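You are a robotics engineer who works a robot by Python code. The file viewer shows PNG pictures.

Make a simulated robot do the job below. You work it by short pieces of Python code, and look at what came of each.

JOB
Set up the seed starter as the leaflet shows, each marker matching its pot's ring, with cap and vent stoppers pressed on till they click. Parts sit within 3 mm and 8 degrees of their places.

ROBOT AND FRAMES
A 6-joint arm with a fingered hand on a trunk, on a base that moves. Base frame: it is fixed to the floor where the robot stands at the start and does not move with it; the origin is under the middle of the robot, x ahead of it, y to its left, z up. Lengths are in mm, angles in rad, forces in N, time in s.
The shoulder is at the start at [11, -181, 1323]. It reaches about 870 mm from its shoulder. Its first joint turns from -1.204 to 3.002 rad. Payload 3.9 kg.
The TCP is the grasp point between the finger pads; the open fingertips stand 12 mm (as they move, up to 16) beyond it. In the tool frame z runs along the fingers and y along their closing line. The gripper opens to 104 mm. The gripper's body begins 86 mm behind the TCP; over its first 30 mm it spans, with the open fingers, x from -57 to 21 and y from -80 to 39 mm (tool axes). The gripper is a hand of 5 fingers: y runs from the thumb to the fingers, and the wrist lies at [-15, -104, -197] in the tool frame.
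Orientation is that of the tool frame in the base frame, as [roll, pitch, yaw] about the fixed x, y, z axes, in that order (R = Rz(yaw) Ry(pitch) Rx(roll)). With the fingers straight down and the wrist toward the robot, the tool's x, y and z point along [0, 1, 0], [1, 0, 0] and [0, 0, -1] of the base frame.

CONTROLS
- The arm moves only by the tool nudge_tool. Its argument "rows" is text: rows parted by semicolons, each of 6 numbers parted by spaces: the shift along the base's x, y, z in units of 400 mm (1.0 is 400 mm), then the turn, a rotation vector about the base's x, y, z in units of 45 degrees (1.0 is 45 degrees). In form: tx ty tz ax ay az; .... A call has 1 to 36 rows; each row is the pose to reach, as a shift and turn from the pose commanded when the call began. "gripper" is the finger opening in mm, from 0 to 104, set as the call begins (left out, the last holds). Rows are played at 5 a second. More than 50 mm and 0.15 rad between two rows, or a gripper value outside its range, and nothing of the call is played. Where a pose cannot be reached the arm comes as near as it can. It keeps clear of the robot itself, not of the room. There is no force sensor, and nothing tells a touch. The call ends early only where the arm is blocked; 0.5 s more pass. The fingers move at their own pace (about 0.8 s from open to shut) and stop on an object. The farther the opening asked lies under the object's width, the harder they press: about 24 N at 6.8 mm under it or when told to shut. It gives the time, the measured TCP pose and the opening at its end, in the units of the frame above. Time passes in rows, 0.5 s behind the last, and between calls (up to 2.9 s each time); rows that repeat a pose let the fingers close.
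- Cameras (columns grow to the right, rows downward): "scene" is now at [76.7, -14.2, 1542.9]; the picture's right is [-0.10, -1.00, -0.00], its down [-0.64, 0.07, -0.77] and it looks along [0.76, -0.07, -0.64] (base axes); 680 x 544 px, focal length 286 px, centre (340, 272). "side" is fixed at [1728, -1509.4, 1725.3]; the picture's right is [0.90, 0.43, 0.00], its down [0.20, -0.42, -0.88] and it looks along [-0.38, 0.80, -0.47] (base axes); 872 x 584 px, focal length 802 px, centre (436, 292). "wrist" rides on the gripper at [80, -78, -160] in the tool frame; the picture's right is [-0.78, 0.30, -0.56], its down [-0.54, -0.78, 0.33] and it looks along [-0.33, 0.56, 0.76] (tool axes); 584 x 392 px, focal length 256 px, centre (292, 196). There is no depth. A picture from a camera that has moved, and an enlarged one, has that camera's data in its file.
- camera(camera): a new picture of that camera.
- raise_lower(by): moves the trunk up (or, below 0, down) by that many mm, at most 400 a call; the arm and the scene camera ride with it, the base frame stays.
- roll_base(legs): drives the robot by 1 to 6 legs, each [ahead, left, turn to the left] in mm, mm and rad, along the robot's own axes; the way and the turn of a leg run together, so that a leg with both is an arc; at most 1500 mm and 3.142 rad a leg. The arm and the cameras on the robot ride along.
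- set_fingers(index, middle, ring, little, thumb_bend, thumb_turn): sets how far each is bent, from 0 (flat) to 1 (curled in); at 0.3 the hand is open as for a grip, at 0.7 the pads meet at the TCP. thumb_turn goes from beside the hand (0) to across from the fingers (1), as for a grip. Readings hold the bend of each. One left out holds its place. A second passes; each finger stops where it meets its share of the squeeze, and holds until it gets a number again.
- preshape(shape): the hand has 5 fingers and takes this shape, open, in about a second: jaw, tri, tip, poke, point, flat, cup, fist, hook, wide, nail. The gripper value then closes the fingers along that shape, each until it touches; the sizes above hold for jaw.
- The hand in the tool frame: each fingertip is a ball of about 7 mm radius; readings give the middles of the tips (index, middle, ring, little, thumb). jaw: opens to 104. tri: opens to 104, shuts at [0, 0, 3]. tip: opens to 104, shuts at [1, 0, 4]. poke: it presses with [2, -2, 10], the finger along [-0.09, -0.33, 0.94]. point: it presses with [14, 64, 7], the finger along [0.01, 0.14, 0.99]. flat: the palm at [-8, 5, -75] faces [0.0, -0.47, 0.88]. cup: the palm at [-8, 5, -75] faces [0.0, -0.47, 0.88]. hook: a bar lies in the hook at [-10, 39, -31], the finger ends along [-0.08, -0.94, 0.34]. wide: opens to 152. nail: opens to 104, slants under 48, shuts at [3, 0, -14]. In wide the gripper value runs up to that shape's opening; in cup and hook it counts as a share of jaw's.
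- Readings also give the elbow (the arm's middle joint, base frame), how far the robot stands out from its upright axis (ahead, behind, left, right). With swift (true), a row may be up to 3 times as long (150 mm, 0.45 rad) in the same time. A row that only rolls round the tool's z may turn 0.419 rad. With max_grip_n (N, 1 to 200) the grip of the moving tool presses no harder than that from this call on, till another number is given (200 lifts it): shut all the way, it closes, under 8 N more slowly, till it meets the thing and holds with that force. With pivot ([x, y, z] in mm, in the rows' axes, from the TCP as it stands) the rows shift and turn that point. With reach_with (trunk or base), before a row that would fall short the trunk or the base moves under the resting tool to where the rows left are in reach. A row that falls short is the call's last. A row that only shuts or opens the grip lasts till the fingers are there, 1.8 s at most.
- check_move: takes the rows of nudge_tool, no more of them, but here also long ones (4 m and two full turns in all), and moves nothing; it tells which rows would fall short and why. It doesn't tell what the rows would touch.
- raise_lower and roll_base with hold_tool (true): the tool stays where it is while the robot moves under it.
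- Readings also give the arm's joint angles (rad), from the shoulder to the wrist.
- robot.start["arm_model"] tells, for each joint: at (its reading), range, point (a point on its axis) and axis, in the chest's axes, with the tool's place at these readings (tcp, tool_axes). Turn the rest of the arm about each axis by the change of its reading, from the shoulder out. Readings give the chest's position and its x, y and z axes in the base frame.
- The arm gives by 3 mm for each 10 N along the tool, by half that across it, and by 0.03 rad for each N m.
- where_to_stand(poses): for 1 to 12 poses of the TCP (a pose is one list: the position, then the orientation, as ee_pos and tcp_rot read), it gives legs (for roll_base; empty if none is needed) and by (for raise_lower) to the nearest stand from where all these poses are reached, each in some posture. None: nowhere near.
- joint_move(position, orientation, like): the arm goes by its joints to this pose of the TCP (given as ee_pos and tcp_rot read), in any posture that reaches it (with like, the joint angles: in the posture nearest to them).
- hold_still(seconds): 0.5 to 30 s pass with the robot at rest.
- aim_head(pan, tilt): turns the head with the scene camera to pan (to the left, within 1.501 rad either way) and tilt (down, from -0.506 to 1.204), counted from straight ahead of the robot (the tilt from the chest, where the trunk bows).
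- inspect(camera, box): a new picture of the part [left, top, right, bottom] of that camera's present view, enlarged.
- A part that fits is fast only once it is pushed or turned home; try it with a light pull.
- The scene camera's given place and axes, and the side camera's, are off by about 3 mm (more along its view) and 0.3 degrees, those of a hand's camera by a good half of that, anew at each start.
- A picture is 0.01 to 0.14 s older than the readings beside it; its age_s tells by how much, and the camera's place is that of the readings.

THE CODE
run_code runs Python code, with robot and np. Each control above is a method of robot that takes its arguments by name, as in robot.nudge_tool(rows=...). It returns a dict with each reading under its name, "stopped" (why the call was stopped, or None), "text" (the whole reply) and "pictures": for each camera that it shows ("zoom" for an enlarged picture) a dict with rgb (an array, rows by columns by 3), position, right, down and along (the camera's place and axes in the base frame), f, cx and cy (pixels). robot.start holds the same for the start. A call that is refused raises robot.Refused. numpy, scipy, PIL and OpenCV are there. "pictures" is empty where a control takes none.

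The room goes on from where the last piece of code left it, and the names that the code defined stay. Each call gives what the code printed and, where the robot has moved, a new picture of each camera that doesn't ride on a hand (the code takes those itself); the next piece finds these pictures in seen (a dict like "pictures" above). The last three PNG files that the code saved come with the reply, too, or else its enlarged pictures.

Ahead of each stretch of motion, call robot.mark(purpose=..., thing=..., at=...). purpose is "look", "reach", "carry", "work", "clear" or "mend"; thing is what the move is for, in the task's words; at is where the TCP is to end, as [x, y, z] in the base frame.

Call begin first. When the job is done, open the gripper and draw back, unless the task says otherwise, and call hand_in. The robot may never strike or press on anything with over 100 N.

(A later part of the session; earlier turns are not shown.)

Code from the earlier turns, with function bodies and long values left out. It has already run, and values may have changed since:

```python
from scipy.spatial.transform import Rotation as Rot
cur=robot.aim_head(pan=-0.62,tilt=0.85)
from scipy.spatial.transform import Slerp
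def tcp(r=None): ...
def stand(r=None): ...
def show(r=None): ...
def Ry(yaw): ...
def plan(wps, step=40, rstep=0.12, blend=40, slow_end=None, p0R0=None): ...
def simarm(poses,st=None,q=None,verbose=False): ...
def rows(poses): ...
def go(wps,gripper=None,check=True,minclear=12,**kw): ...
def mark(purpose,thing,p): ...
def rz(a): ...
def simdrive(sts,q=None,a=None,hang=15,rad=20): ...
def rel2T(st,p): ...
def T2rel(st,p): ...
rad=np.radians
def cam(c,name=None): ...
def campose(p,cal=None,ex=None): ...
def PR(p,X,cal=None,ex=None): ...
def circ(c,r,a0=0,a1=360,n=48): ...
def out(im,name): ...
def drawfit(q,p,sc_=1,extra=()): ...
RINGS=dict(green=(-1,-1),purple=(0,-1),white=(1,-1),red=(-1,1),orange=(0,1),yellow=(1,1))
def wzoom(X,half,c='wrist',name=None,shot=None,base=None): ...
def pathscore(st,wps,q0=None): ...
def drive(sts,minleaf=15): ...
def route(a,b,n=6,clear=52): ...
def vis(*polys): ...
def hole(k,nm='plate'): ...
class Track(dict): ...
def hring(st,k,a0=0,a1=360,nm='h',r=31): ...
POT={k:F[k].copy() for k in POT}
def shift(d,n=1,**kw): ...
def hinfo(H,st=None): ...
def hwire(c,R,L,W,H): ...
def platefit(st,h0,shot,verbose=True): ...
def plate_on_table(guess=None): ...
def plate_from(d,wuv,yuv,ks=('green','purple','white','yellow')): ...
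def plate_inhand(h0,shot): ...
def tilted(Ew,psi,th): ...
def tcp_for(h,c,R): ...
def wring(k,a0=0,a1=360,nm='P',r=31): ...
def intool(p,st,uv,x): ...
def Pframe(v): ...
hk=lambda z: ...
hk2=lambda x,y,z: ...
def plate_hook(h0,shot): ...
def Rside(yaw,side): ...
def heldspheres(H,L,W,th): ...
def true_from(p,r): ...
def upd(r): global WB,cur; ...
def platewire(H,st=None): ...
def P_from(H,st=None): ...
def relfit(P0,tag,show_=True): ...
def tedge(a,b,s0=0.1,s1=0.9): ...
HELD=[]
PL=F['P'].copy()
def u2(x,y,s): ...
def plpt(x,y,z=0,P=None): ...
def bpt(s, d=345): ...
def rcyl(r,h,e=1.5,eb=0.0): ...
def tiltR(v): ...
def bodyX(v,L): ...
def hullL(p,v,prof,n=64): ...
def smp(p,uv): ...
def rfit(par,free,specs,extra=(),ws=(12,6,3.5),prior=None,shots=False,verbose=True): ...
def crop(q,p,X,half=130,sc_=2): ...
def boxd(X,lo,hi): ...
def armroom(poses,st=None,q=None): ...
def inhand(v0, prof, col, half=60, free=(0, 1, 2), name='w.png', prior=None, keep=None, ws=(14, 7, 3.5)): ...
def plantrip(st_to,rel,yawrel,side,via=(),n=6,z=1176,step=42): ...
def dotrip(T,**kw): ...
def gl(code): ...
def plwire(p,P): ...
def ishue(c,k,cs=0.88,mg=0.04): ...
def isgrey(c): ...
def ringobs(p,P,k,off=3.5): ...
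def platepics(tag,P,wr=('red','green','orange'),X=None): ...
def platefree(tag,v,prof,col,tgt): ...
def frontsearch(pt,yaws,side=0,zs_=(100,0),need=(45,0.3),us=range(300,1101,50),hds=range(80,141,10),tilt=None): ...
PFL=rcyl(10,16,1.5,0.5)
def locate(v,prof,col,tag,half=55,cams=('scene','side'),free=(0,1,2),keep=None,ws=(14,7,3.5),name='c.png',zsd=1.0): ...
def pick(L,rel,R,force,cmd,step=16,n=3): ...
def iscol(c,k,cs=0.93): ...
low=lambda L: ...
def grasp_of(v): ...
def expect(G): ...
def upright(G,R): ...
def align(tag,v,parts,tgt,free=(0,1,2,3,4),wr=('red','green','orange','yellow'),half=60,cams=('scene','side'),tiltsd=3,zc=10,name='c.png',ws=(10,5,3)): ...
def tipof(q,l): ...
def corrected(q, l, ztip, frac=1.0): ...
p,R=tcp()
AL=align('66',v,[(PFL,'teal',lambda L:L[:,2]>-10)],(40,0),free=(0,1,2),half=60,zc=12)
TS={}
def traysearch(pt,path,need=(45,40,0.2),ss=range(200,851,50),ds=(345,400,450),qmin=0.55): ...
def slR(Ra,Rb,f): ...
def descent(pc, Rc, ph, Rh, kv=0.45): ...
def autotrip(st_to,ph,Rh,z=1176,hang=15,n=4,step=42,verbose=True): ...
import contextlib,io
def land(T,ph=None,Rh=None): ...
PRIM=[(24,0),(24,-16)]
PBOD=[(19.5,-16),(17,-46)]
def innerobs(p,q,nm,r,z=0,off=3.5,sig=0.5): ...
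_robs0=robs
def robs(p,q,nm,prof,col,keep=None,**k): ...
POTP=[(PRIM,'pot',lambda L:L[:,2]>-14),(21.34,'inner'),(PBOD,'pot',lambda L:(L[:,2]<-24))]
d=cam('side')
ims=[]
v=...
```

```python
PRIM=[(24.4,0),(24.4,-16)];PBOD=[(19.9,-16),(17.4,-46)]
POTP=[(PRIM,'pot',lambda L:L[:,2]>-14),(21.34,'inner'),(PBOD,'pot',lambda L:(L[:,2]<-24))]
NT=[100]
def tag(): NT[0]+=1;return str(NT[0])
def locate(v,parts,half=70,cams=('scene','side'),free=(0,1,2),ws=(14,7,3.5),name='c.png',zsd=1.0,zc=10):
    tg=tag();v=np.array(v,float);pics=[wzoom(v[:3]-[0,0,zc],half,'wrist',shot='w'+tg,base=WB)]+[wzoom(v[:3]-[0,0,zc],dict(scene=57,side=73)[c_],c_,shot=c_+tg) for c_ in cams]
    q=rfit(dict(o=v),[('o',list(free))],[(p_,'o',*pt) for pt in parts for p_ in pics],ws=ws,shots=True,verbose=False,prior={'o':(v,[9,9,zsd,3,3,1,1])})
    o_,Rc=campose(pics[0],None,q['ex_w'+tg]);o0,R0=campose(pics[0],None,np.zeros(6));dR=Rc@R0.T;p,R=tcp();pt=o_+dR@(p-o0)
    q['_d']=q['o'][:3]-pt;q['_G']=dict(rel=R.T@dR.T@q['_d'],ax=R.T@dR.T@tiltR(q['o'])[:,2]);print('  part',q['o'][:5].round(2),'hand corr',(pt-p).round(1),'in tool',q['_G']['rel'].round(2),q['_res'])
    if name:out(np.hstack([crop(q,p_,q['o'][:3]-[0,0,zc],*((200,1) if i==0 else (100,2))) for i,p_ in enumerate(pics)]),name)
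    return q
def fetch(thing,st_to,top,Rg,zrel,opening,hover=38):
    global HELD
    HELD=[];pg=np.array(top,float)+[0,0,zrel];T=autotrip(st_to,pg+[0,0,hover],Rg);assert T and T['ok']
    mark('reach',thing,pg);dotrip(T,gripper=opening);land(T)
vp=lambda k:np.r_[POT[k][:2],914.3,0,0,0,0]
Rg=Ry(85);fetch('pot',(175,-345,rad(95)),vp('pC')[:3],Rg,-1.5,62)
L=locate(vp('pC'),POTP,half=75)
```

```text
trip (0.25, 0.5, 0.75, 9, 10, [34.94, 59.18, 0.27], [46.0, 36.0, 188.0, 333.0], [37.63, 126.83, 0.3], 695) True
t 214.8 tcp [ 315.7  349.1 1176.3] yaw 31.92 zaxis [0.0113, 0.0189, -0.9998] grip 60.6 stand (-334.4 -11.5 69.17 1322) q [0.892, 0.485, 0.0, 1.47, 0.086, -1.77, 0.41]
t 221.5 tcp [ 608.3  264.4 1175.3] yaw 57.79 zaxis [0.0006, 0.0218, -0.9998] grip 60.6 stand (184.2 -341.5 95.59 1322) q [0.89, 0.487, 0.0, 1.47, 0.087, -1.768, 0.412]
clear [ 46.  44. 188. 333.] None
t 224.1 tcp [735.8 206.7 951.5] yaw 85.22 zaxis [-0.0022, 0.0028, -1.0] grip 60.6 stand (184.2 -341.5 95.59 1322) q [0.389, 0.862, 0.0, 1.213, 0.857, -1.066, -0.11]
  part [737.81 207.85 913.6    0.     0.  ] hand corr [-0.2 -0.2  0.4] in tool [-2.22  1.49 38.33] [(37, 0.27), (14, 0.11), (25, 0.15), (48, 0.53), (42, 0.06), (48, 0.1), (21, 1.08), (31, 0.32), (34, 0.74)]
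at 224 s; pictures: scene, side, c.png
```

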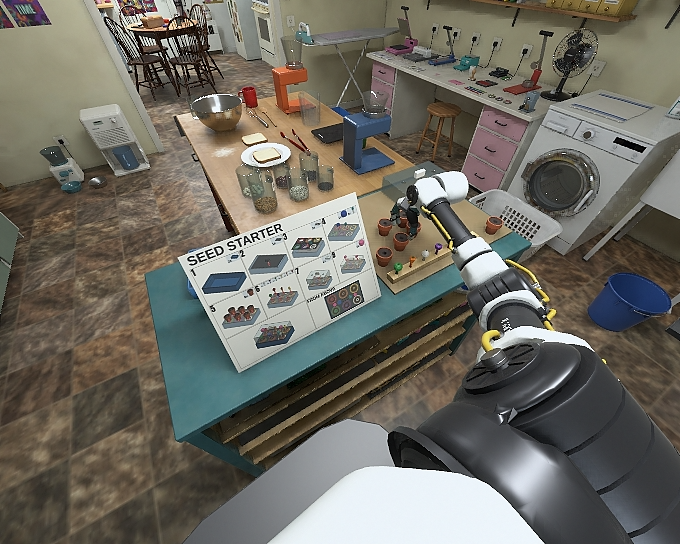

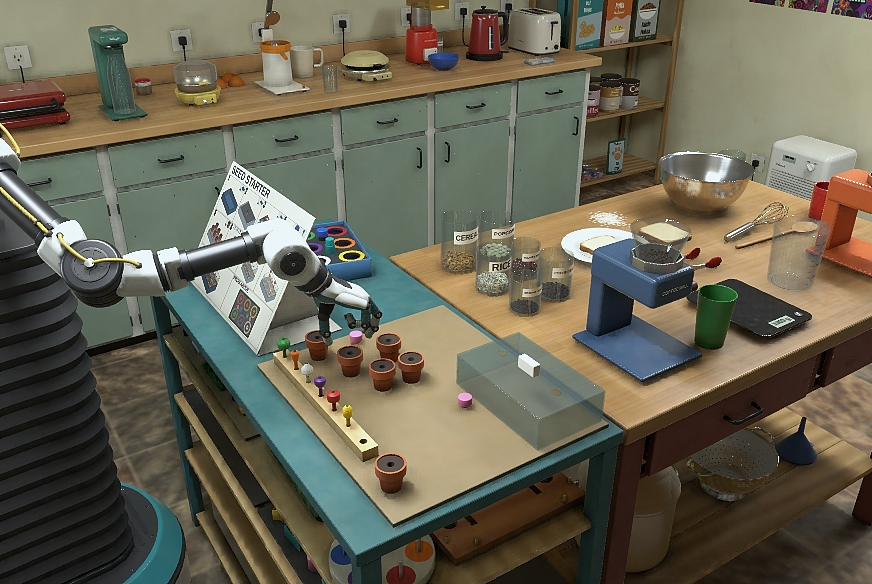

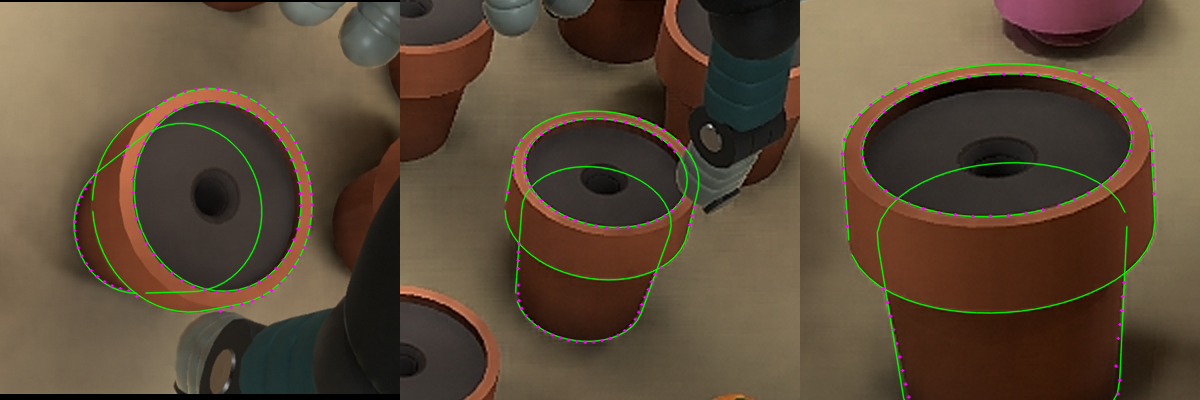

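```python
pick(L,(1.4,0.3,-1.5),Rg,10,30)
ring_pt=lambda k,z=0:plpt(RINGS[k][0]*80,RINGS[k][1]*42,z)
mark('carry','pot',ring_pt('white',15));p,R=tcp()
go([(p+[0,0,52],R)],step=20,slow_end=20)
G=dict(rel=np.array([1.4,0.3,-1.5]),ax=np.array([0,0,-1.]))
L2=locate(expect(G),POTP,half=90,free=(0,1,2,3,4),zsd=5);G=L2['_G'];print(cur['fingertips'])
```

```text
t 225.4 tcp [740.6 208.6 910.2] yaw 84.68 zaxis [0.0042, -0.0026, -1.0] grip 60.6 stand (184.2 -341.5 95.59 1322) q [0.424, 0.796, 0.0, 1.08, 0.819, -0.993, -0.192]
t 227.0 tcp [740.5 208.6 910.6] yaw 84.67 zaxis [0.0043, -0.0022, -1.0] grip 39.2 stand (184.2 -341.5 95.59 1322) q [0.422, 0.796, 0.0, 1.082, 0.819, -0.993, -0.19]
   tips [[9.1, 26.7, 4.2], [-9.5, 26.0, 4.0], [-0.3, -29.5, 2.9]] [0.54, 0.56, 1.0, 1.0, 0.55, 1.0]
t 228.2 tcp [739.6 209.6 962.3] yaw 84.65 zaxis [0.0044, -0.0007, -1.0] grip 39.2 stand (184.2 -341.5 95.59 1322) q [0.414, 0.864, 0.0, 1.213, 0.84, -1.093, -0.101]
  part [736.48 209.58 964.74   0.5   -1.7 ] hand corr [-0.1 -0.   0. ] in tool [ 2.97 -0.29 -2.4 ] [(25, 0.41), (15, 0.22), (16, 0.28), (43, 0.18), (35, 0.21), (45, 0.22), (24, 0.68), (29, 0.52), (35, 0.84)]
[[9.1, 26.7, 4.2], [-9.5, 26.0, 4.0], [-24.8, -5.2, -64.9], [-37.2, -5.7, -69.5], [-0.3, -29.5, 2.9]]
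at 228 s; pictures: scene, side, c.png
```

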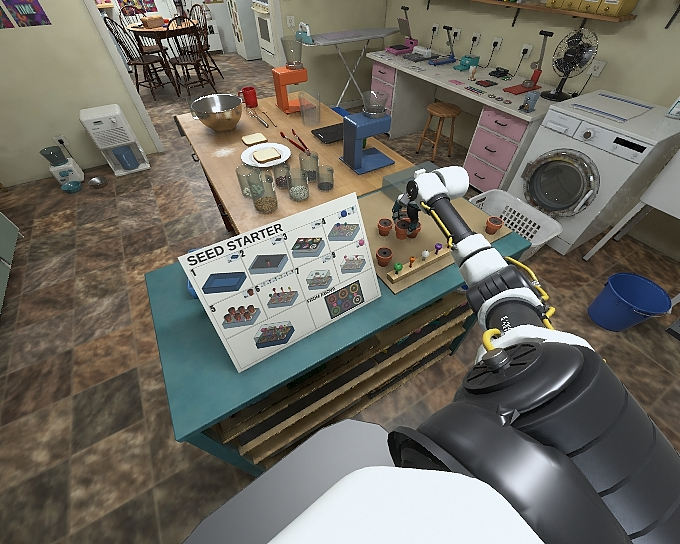

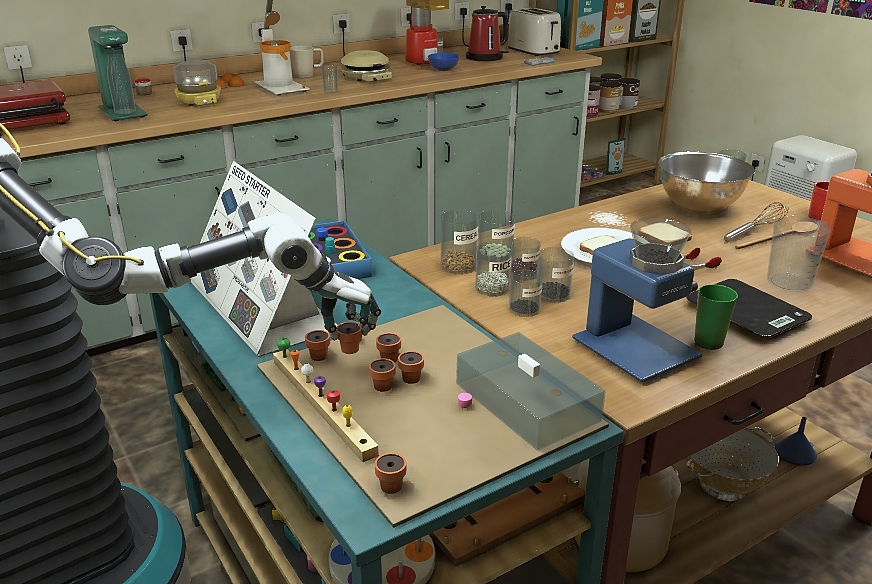

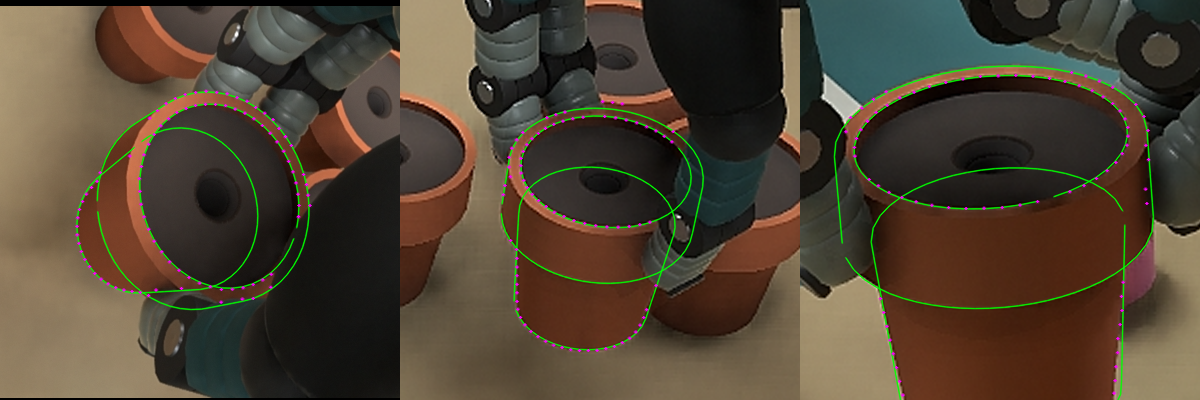

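```python
def deliver(k,st_to,yaw,G,l,zbot,z,held_,hang):
    # brings the part's lower end (l under its top) to zbot over the plate at ring k
    global HELD
    HELD=held_;Rn=upright(G,Ry(yaw));pn=ring_pt(k,zbot+l)-Rn@G['rel'];T=autotrip(st_to,pn,Rn,z=z,hang=hang);assert T and T['ok']
    dotrip(T);return T,Rn
def recheck(G,parts,half=90,tol=3.0):
    v=expect(G);z=wzoom(v[:3]-[0,0,10],half,'wrist',base=WB)
    q=rfit(dict(o=v),[('o',[0,1,2,3,4])],[(z,'o',*pt) for pt in parts],ws=(14,7,3.5),verbose=False,prior={'o':(v,[5,5,5,3,3,1,1])});g=grasp_of(q['o'])
    print('  in hand',g['rel'].round(1),'was',G['rel'].round(1),'axis change %.1f'%np.degrees(np.linalg.norm(g['ax']-G['ax'])),[r_[0] for r_ in q['_res']]);out(drawfit(q,z),'h.png')
    assert np.linalg.norm(g['rel']-G['rel'])<tol and q['_res'][0][0]>8;return g
HPOT=[(2,0,8,25),(2,0,28,19)]
T,Rn=deliver('white',(-400,108,rad(55)),-10,G,46,9,1200,HPOT,46)
recheck(G,POTP);land(T)
rxy=lambda k:(RINGS[k][0]*80,RINGS[k][1]*42)
AL=align(tag(),expect(G),POTP,rxy('white'),half=95,zc=14,wr=tuple(RINGS));print('foot',tipof(AL,46))
```

```text
trip (1, 0.75, 0.75, 11, 8, [48.9, 127.43, 0.25], [51.0, 29.0, 184.0, 266.0], [47.67, 68.73, 0.27], 843) True
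t 231.0 tcp [ 580.6  296.7 1202.3] yaw 44.38 zaxis [-0.0176, 0.008, -0.9998] grip 39.1 stand (184.2 -341.5 95.59 1323) q [1.084, 0.321, 0.0, 1.218, -0.208, -1.777, 0.548]
t 237.0 tcp [ 317.6  341.7 1200.9] yaw 4.27 zaxis [-0.0077, 0.0188, -0.9998] grip 38.7 stand (-395.1 107.6 55.08 1323) q [1.086, 0.319, 0.0, 1.218, -0.209, -1.777, 0.548]
clear [ 51.  39. 184. 266.] None
  in hand [ 2.6 -0.5 -2.2] was [ 3.  -0.3 -2.4] axis change 1.6 [26, 41, 24]
t 239.2 tcp [316.4 334.6 954.3] yaw -9.82 zaxis [-0.0083, 0.0247, -0.9997] grip 37.3 stand (-395.1 107.5 55.08 1323) q [0.723, 0.265, 0.0, 1.011, -0.318, -1.37, 1.005]
P [246.27 395.49 900.87 -11.7 ] part-target [-0.21 -0.88 56.13] tilt [ 1.  -0.4] sd [0.11, 0.12]
  part pts [(23, 0.45), (17, 0.22), (4, 2.41), (41, 0.23), (23, 0.18), (6, 0.15), (22, 0.46), (12, 0.87), (35, 0.48)] rings [22, 10, 21, 32, 20, 11, 5, 21, 19, 1, 0, 3, 12, 20, 20, 23]
foot [ 0.1  -0.09 10.14]
at 239 s; pictures: scene, side, h.png, c.png
```

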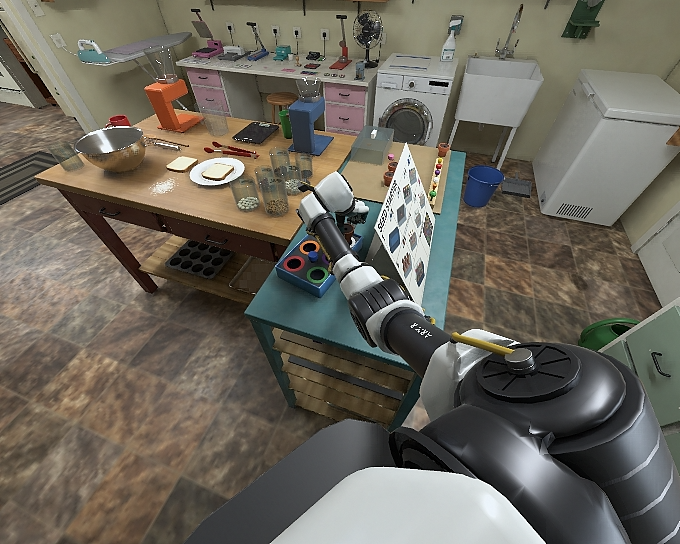

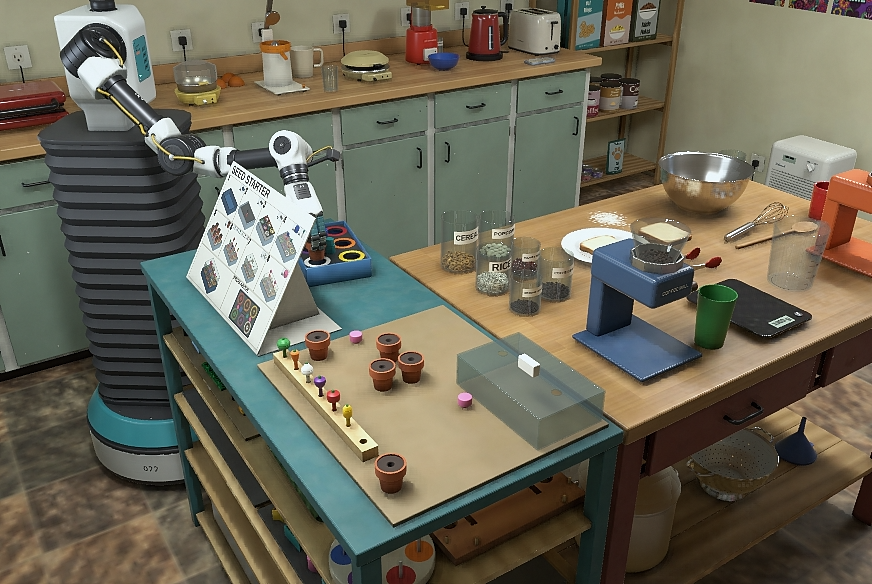

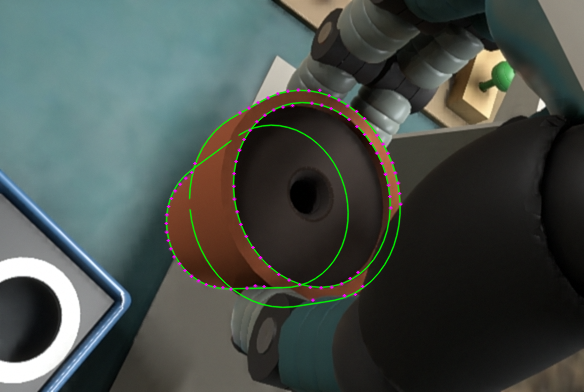

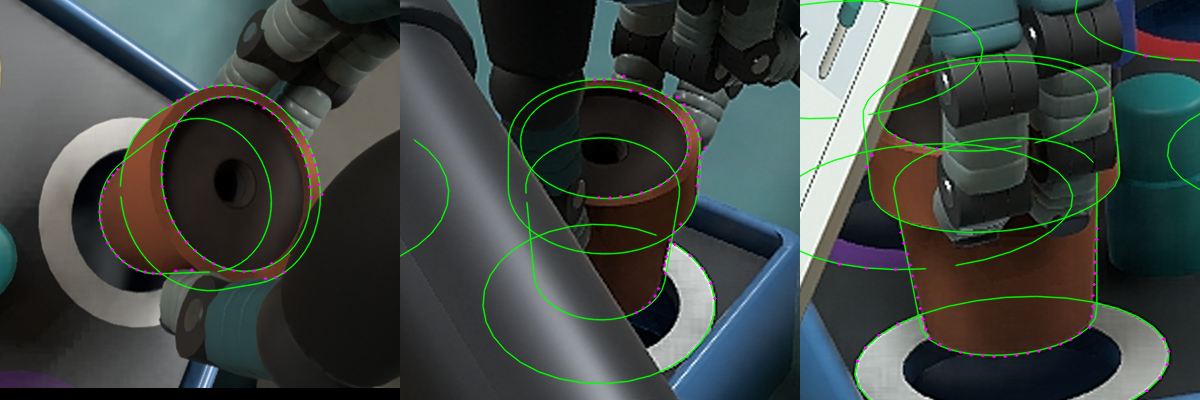

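```python
def seat_pot(k,AL,ztop=18.0):
    G=grasp_of(AL['o']);p0,R0=tcp();pa,Ra=corrected(AL,46,3);pb,Rb=corrected(AL,46,ztop-46)
    go([(pa,Ra),(pb,Rb)],step=12,rstep=0.03,blend=3,slow_end=4)
    A2=align(tag(),expect(G),POTP[:2],rxy(k),half=95,zc=8,wr=tuple(RINGS),name='c1.png');e=A2['_e']
    assert abs(e[2]-ztop)<2.2 and np.hypot(e[0],e[1])<2.2
    p,R=tcp();mark('clear','pot',p+[0,0,32])
    upd(robot.nudge_tool(rows=rows([(p+[0,0,z_],R) for z_ in (0,0,6,18,32)]),gripper=50));show()
    v=np.r_[ring_pt(k,16),0,0,0,0];A3=align(tag(),v,POTP[:2],rxy(k),half=85,zc=8,wr=tuple(RINGS),name='c2.png');PL[:4]=A3['P'][:4];PE[k]=A3['_e'];return A3
PE={}
A3=seat_pot('white',AL)
```

```text
t 240.6 tcp [316.2 334.1 916. ] yaw -9.70 zaxis [-0.0148, 0.0135, -0.9998] grip 37.3 stand (-395.1 107.5 55.08 1323) q [0.717, 0.25, 0.0, 0.897, -0.342, -1.271, 1.047]
P [246.08 394.93 900.53 -11.67] part-target [-0.78 -0.54 19.08] tilt [0.6 0.6] sd [0.24, 0.19]
  part pts [(24, 0.26), (15, 0.11), (12, 0.13), (41, 0.16), (24, 0.06), (17, 0.08)] rings [23, 6, 20, 32, 19, 0, 2, 21, 11, 0, 0, 2, 2, 20, 20, 23]
t 242.8 tcp [313.8 336.4 946.5] yaw -9.85 zaxis [-0.0159, 0.0151, -0.9998] grip 49.8 stand (-395.1 107.5 55.08 1323) q [0.73, 0.258, 0.0, 0.979, -0.328, -1.358, 1.009]
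P [245.44 395.67 900.45 -11.71] part-target [-1.6  -0.39 15.71] tilt [0.  0.1] sd [0.21, 0.18]
  part pts [(32, 0.24), (15, 0.11), (21, 0.13), (44, 0.09), (25, 0.05), (35, 0.06)] rings [24, 11, 22, 32, 17, 7, 4, 21, 15, 2, 0, 5, 9, 20, 20, 23]
at 243 s; pictures: scene, side, c1.png, c2.png
```

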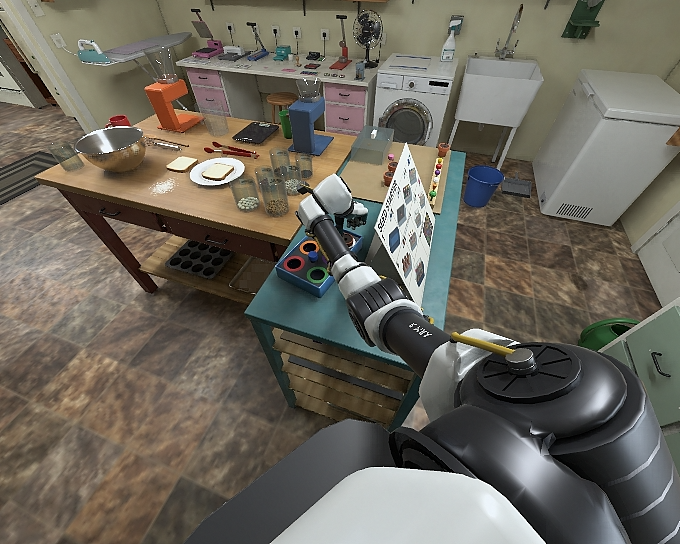

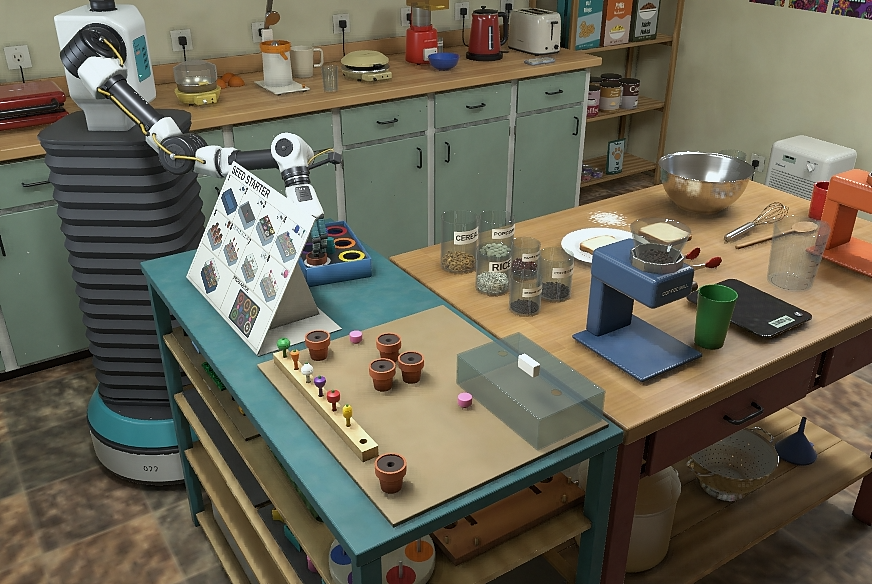

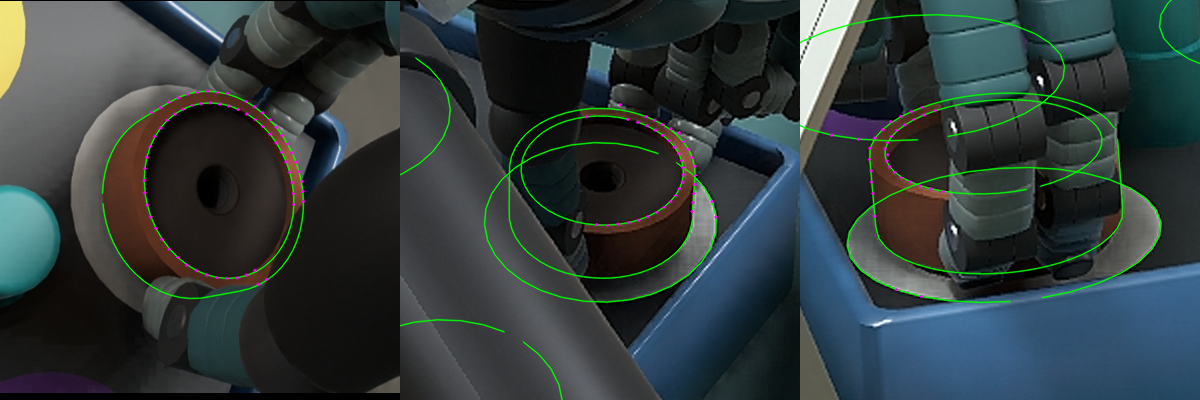

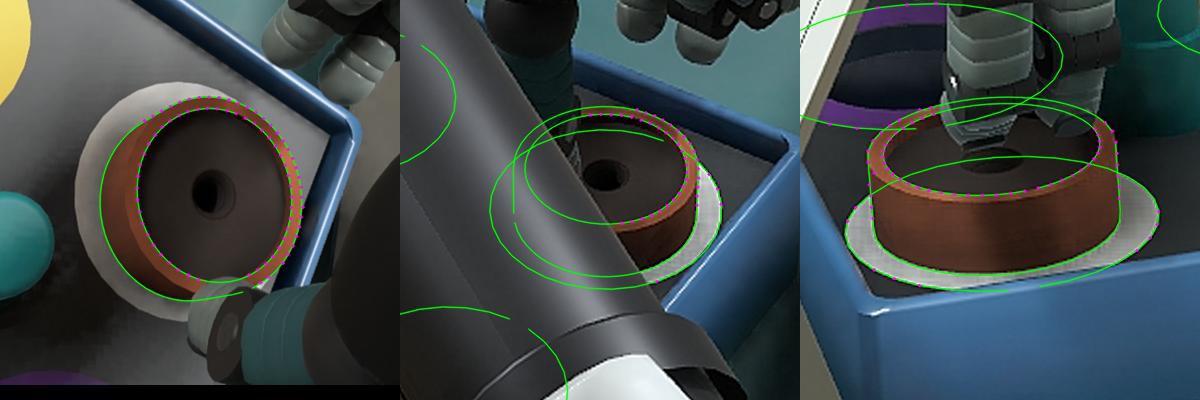

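```python
def getpot(k,st,yaw,dest,opening=62,side=0):
    Rg=Rside(yaw,side);fetch('pot',st,vp(k)[:3],Rg,-1.5,opening)
    L=locate(vp(k),POTP,half=75,name=None);assert np.linalg.norm(L['o'][:3]-vp(k)[:3])<3.5 and L['_res'][3][0]>20
    pick(L,(1.6,0.0,-1.2),Rg,10,30);assert 35<cur['grip_width']<46
    mark('carry','pot',ring_pt(dest,15));p,R=tcp();go([(p+[0,0,52],R)],step=20,slow_end=20)
    G=dict(rel=np.array([2.2,-0.2,-2.0]),ax=Rg.T@[0,0,1.])
    L2=locate(expect(G),POTP,half=90,free=(0,1,2,3,4),zsd=5);assert np.linalg.norm(L2['_G']['rel']-G['rel'])<3.5;return L2['_G']
def putpot(k,st,yaw,G):
    T,Rn=deliver(k,st,yaw,G,46,9,1200,HPOT,46);g=recheck(G,POTP,tol=3.5);land(T)
    AL=align(tag(),expect(G),POTP,rxy(k),half=95,zc=14,wr=tuple(RINGS));e=tipof(AL,46);print('foot',e);assert np.hypot(e[0],e[1])<6 and 4<e[2]<15 and np.abs(AL['o'][3:5]).max()<5
    AL['_e']=AL['_e']-0.6*tcp()[1][:,1]*[1,1,0]
    return seat_pot(k,AL,17.2)
G=getpot('pA',(265,-345,rad(100)),88,'yellow')
```

```text
trip (0.25, 0.5, 0.45, 8, 9, [45.88, 67.32, 0.3], [51.0, 37.0, 179.0, 273.0], [51.66, 126.41, 0.33], 922) True
t 244.7 tcp [ 334.6  308.8 1178.1] yaw 16.28 zaxis [-0.009, 0.0047, -0.9999] grip 61.8 stand (-395.1 107.5 55.08 1323) q [0.979, 0.457, 0.0, 1.318, 0.037, -1.731, 0.387]
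t 253.0 tcp [ 644.8  314.3 1176. ] yaw 61.42 zaxis [-0.0089, -0.0047, -0.9999] grip 61.8 stand (258.8 -342.0 100.11 1322) q [0.979, 0.459, 0.0, 1.318, 0.042, -1.73, 0.382]
clear [ 51.  47. 179. 273.] None
t 255.4 tcp [733.3 292.3 951.8] yaw 88.06 zaxis [-0.0044, -0.0007, -1.0] grip 61.8 stand (258.8 -342.0 100.11 1323) q [0.593, 0.695, 0.0, 1.068, 0.649, -1.108, -0.124]
  part [735.51 293.31 913.68   0.     0.  ] hand corr [-0.1 -0.3  0.1] in tool [-2.48  1.48 38.15] [(37, 0.3), (8, 0.15), (30, 0.11), (48, 0.55), (38, 0.1), (48, 0.12), (21, 1.41), (33, 0.38), (20, 0.61)]
t 256.8 tcp [738.4 293.7 913.2] yaw 88.06 zaxis [0.0057, 0.0021, -1.0] grip 61.8 stand (258.8 -342.0 100.11 1323) q [0.607, 0.656, 0.0, 0.941, 0.637, -1.004, -0.194]
t 258.4 tcp [738.  292.4 913.1] yaw 88.04 zaxis [0.0067, 0.0025, -1.0] grip 38.9 stand (258.8 -342.0 100.11 1323) q [0.606, 0.656, 0.0, 0.942, 0.637, -1.004, -0.194]
   tips [[8.5, 26.6, 3.9], [-8.9, 26.1, 4.3], [0.6, -28.9, 2.8]] [0.54, 0.55, 1.0, 1.0, 0.55, 1.0]
t 259.6 tcp [737.1 294.2 963.9] yaw 87.97 zaxis [0.0065, 0.0015, -1.0] grip 38.3 stand (258.8 -342.0 100.11 1323) q [0.602, 0.707, 0.0, 1.086, 0.646, -1.131, -0.12]
  part [733.24 293.98 964.92  -0.81  -4.18] hand corr [ 0.5 -0.2  0.5] in tool [ 4.38 -0.09 -0.59] [(31, 0.35), (19, 0.16), (24, 2.47), (47, 0.18), (26, 0.2), (34, 0.32), (21, 0.36), (30, 0.57), (36, 0.9)]
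at 260 s; pictures: scene, side, c.png
```

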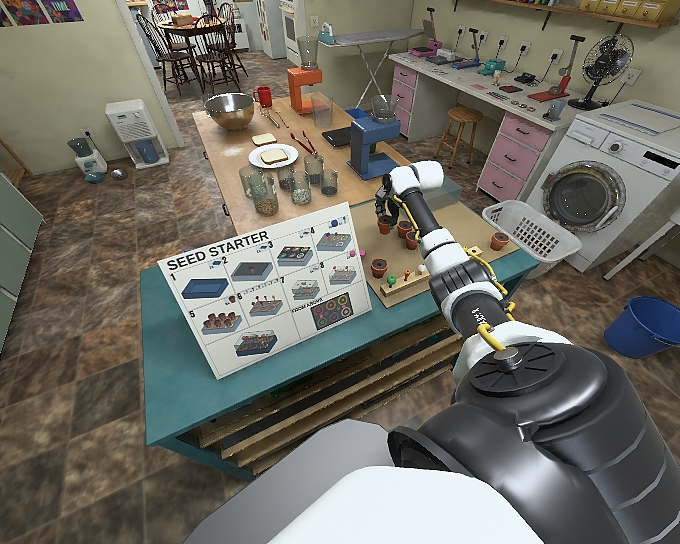

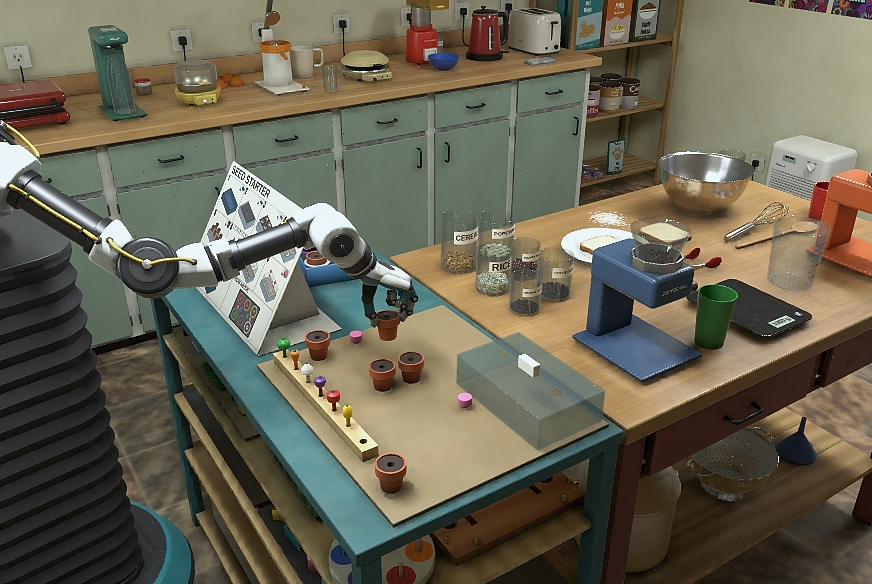

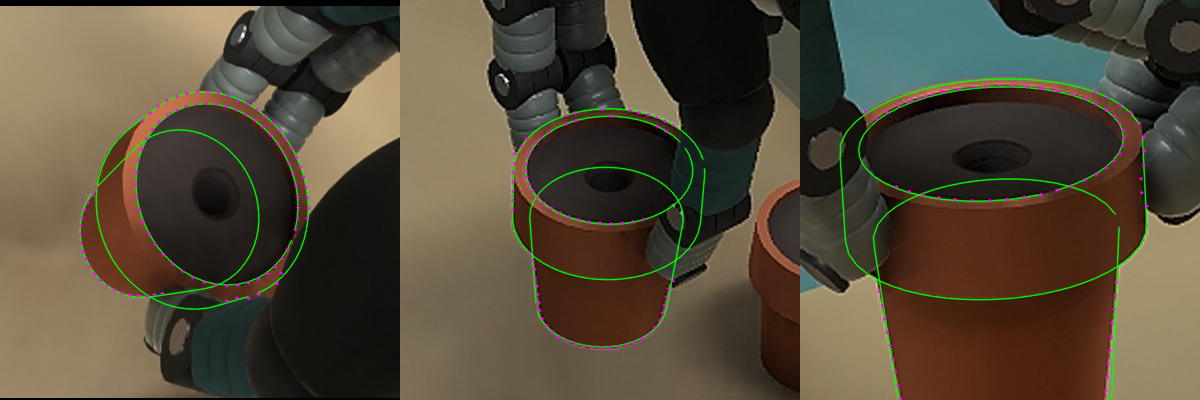

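```python
def deliver(k,st_to,yaw,G,l,zbot,z,held_,hang,parts=None,half=90):
    global HELD
    HELD=held_;Rn=upright(G,Ry(yaw));pn=ring_pt(k,zbot+l)-Rn@G['rel'];T=autotrip(st_to,pn,Rn,z=z,hang=hang);assert T and T['ok']
    go(T['wps'],step=T['step'],rstep=0.135);g=recheck(G,parts or POTP,half,tol=3.0);assert g['rel'][2]-G['rel'][2]<1.8
    drive(T['sts']);return T,Rn
def putpot(k,st,yaw,G):
    T,Rn=deliver(k,st,yaw,G,46,9,1200,HPOT,46);g=recheck(G,POTP,tol=3.5);land(T)
    AL=align(tag(),expect(G),POTP,rxy(k),half=95,zc=14,wr=tuple(RINGS));e=tipof(AL,46);print('foot',e);assert np.hypot(e[0],e[1])<6 and 4<e[2]<15 and np.abs(AL['o'][3:5]).max()<5
    AL['_e']=AL['_e']-0.6*tcp()[1][:,1]*[1,1,0]
    return seat_pot(k,AL,17.2)
A3=putpot('yellow',(-365,160,rad(56)),-6,G)
```

```text
trip (1, 0.5, 0.45, 10, 8, [48.02, 122.1, 0.27], [50.0, 29.0, 180.0, 301.0], [48.07, 56.69, 0.29], 962) True
t 262.1 tcp [ 582.3  326.7 1201.4] yaw 63.15 zaxis [-0.0217, 0.0257, -0.9994] grip 38.4 stand (258.8 -342.0 100.11 1324) q [1.042, 0.326, 0.0, 1.332, -0.063, -1.766, 0.387]
  in hand [ 4.5 -0.1 -0.5] was [ 4.4 -0.1 -0.6] axis change 0.3 [30, 46, 21]
t 269.0 tcp [ 340.8  423.6 1203. ] yaw 19.19 zaxis [0.0017, 0.0338, -0.9994] grip 37.2 stand (-357.2 159.6 55.65 1322) q [1.042, 0.326, 0.0, 1.33, -0.061, -1.766, 0.386]
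clear [ 50.  41. 180. 301.] None
  in hand [ 4.5 -0.2 -0.3] was [ 4.4 -0.1 -0.6] axis change 1.5 [27, 46, 23]
t 271.3 tcp [330.8 414.5 952.9] yaw -6.13 zaxis [0.026, 0.0622, -0.9977] grip 37.2 stand (-357.2 159.6 55.65 1322) q [0.646, 0.22, 0.0, 1.145, -0.342, -1.368, 1.004]
P [246.19 395.   900.21 -11.72] part-target [-2.99 -0.76 54.9 ] tilt [ 1.  -1.2] sd [0.11, 0.13]
  part pts [(28, 0.42), (16, 0.13), (13, 0.48), (42, 0.33), (23, 0.09), (15, 0.26), (22, 0.77), (14, 0.97), (36, 0.81)] rings [17, 6, 21, 17, 0, 6, 11, 18, 9, 8, 9, 15, 12, 11, 8, 16]
foot [-2.03  0.08  8.92]
t 272.8 tcp [332.6 417.  916.5] yaw -6.26 zaxis [-0.0029, 0.0449, -0.999] grip 37.2 stand (-357.2 159.6 55.65 1322) q [0.665, 0.213, 0.0, 0.998, -0.347, -1.278, 1.033]
P [245.33 395.62 900.15 -11.7 ] part-target [ 0.15  0.78 18.46] tilt [0.4 0.8] sd [0.26, 0.2]
  part pts [(28, 0.3), (11, 0.11), (14, 0.2), (42, 0.23), (22, 0.14), (15, 0.07)] rings [3, 22, 12, 0, 9, 12, 17, 6, 8, 10, 15, 12, 0, 4, 12]
t 274.9 tcp [334.4 416.8 947.8] yaw -6.17 zaxis [-0.0021, 0.0426, -0.9991] grip 49.8 stand (-357.2 159.6 55.65 1322) q [0.679, 0.222, 0.0, 1.079, -0.332, -1.363, 0.993]
P [246.27 395.58 900.61 -11.69] part-target [-0.36  0.77 15.75] tilt [0.1 0.1] sd [0.22, 0.18]
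  part pts [(32, 0.2), (16, 0.14), (20, 0.24), (44, 0.14), (24, 0.08), (36, 0.06)] rings [6, 21, 16, 0, 4, 13, 18, 9, 7, 9, 15, 12, 5, 11, 12]
at 275 s; pictures: scene, side, c.png, c1.png, c2.png
```

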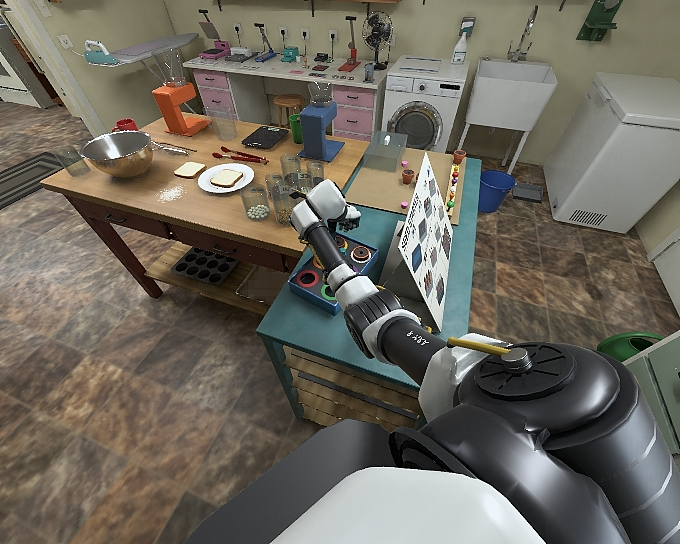

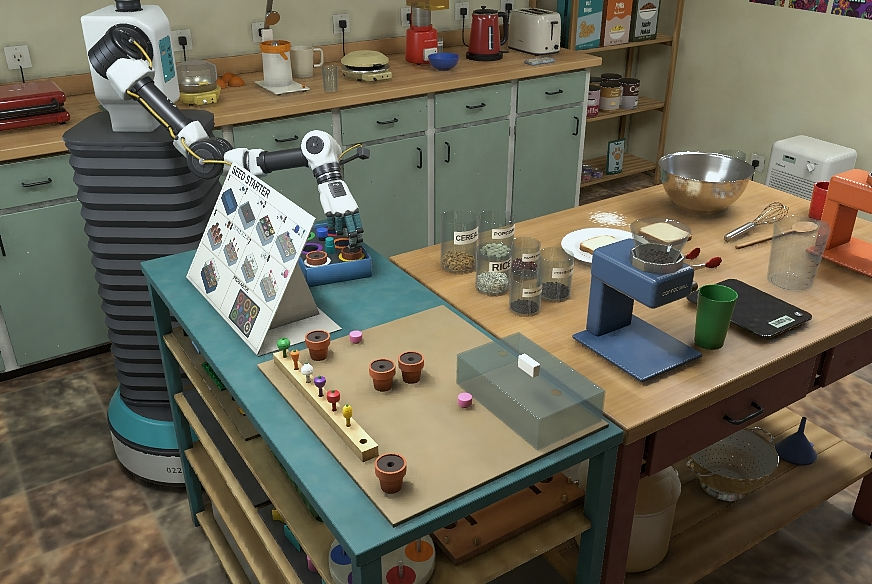

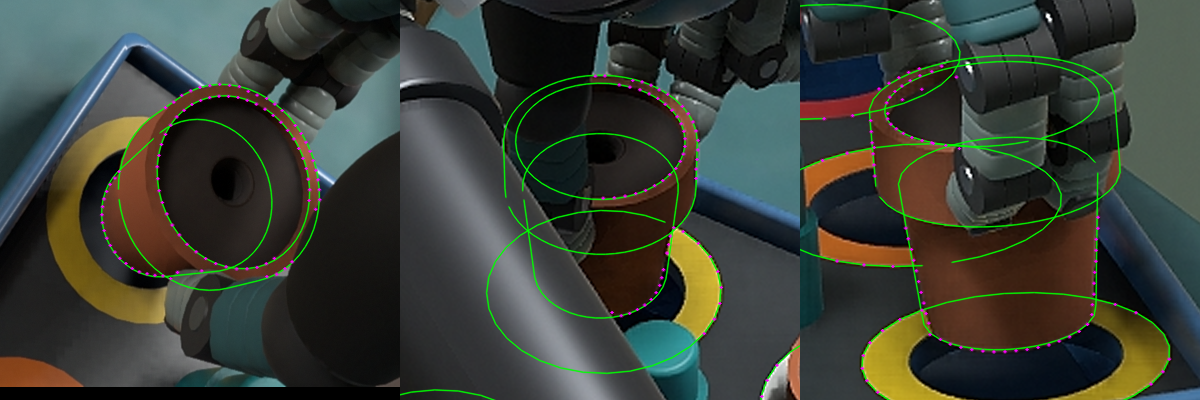

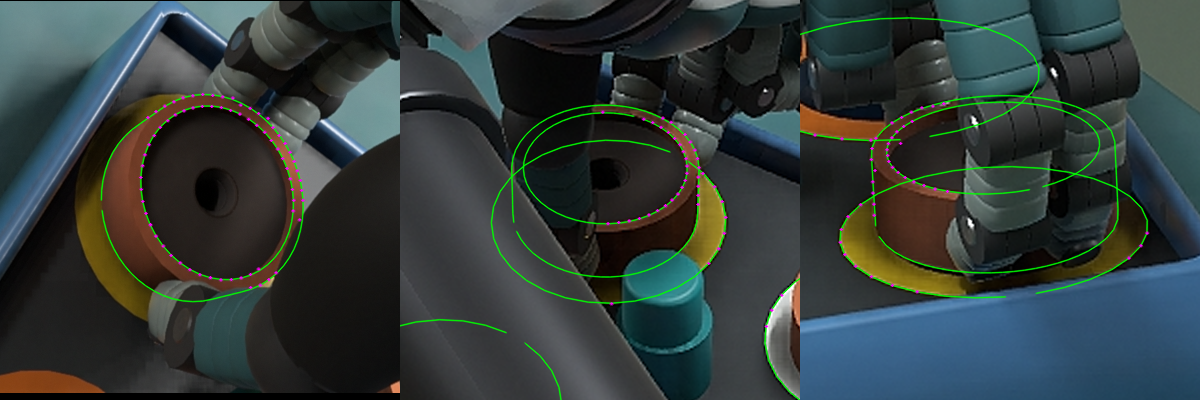

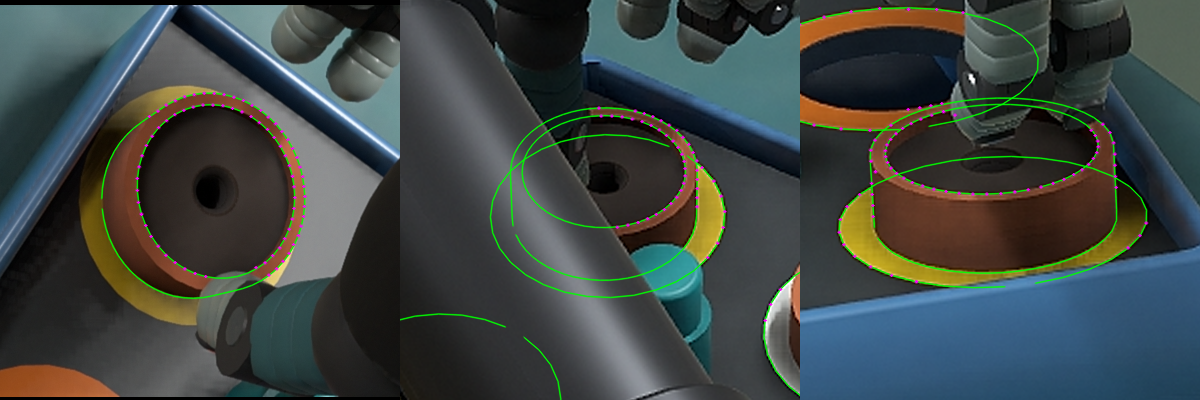

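```python
def getpot(k,st,yaw,dest,opening=62,side=0):
    Rg=Rside(yaw,side);fetch('pot',st,vp(k)[:3]-Rg[:,0]*2.8,Rg,-1.5,opening)
    L=locate(vp(k),POTP,half=75,name=None);assert np.linalg.norm(L['o'][:3]-vp(k)[:3])<3.5 and L['_res'][3][0]>20
    pick(L,(2.8,-0.2,-2.0),Rg,10,30);assert 35<cur['grip_width']<46
    mark('carry','pot',ring_pt(dest,15));p,R=tcp();go([(p+[0,0,52],R)],step=20,slow_end=20)
    G=dict(rel=np.array([2.8,-0.2,-2.0]),ax=Rg.T@[0,0,1.])
    L2=locate(expect(G),POTP,half=90,free=(0,1,2,3,4),zsd=5);assert np.linalg.norm(L2['_G']['rel']-G['rel'])<3.5;return L2['_G']
G=getpot('pB',(350,-345,rad(100)),32,'purple')
```

```text
trip (0.25, 0.5, 0.45, 8, 9, [49.07, 58.5, 0.24], [50.0, 37.0, 167.0, 309.0], [54.32, 101.36, 0.26], 1058) True
t 276.9 tcp [ 357.7  383.9 1178.2] yaw -9.04 zaxis [0.0012, 0.0234, -0.9997] grip 63.4 stand (-357.2 159.6 55.65 1322) q [1.03, 0.314, 0.0, 1.213, -0.326, -1.805, 0.754]
t 285.7 tcp [ 707.5  310.3 1177.1] yaw 35.15 zaxis [-0.0145, 0.0198, -0.9997] grip 63.4 stand (348.5 -346.8 100.11 1322) q [1.03, 0.316, 0.0, 1.211, -0.326, -1.803, 0.756]
clear [ 50.  44. 167. 309.] None
t 288.2 tcp [818.3 289.8 950.8] yaw 32.02 zaxis [-0.0015, -0.0016, -1.0] grip 63.4 stand (348.5 -346.8 100.11 1322) q [0.688, 0.482, 0.0, 0.949, -0.15, -1.292, 0.956]
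  part [818.25 294.09 913.37   0.     0.  ] hand corr [-0.5  0.4  0.7] in tool [ 3.   2.6 38.1] [(37, 0.39), (3, 0.11), (37, 0.07), (48, 0.53), (5, 0.4), (48, 0.08), (15, 0.93), (0, None), (35, 0.79)]
t 289.7 tcp [820.6 293.5 909.7] yaw 32.13 zaxis [-0.0018, -0.0004, -1.0] grip 63.4 stand (348.4 -346.7 100.11 1322) q [0.702, 0.456, 0.0, 0.798, -0.185, -1.154, 0.991]
t 291.3 tcp [820.6 293.5 909.8] yaw 32.11 zaxis [-0.0018, 0.0001, -1.0] grip 39.8 stand (348.4 -346.7 100.11 1322) q [0.7, 0.457, 0.0, 0.799, -0.185, -1.155, 0.993]
   tips [[8.3, 27.1, 3.9], [-8.8, 25.5, 4.3], [-0.4, -30.0, 3.8]] [0.54, 0.56, 1.0, 1.0, 0.55, 1.0]
t 292.5 tcp [819.8 293.7 961.8] yaw 32.10 zaxis [-0.0021, -0.0023, -1.0] grip 39.6 stand (348.5 -346.8 100.11 1322) q [0.707, 0.485, 0.0, 0.953, -0.147, -1.309, 0.942]
  part [818.23 295.06 964.69  -1.8   -1.06] hand corr [-0.2 -0.  -0.1] in tool [ 1.94 -0.41 -2.92] [(26, 0.32), (16, 0.1), (19, 0.22), (41, 0.15), (17, 0.14), (34, 0.27), (21, 0.52), (1, 1.3), (32, 0.73)]
at 293 s; pictures: scene, side, c.png
```

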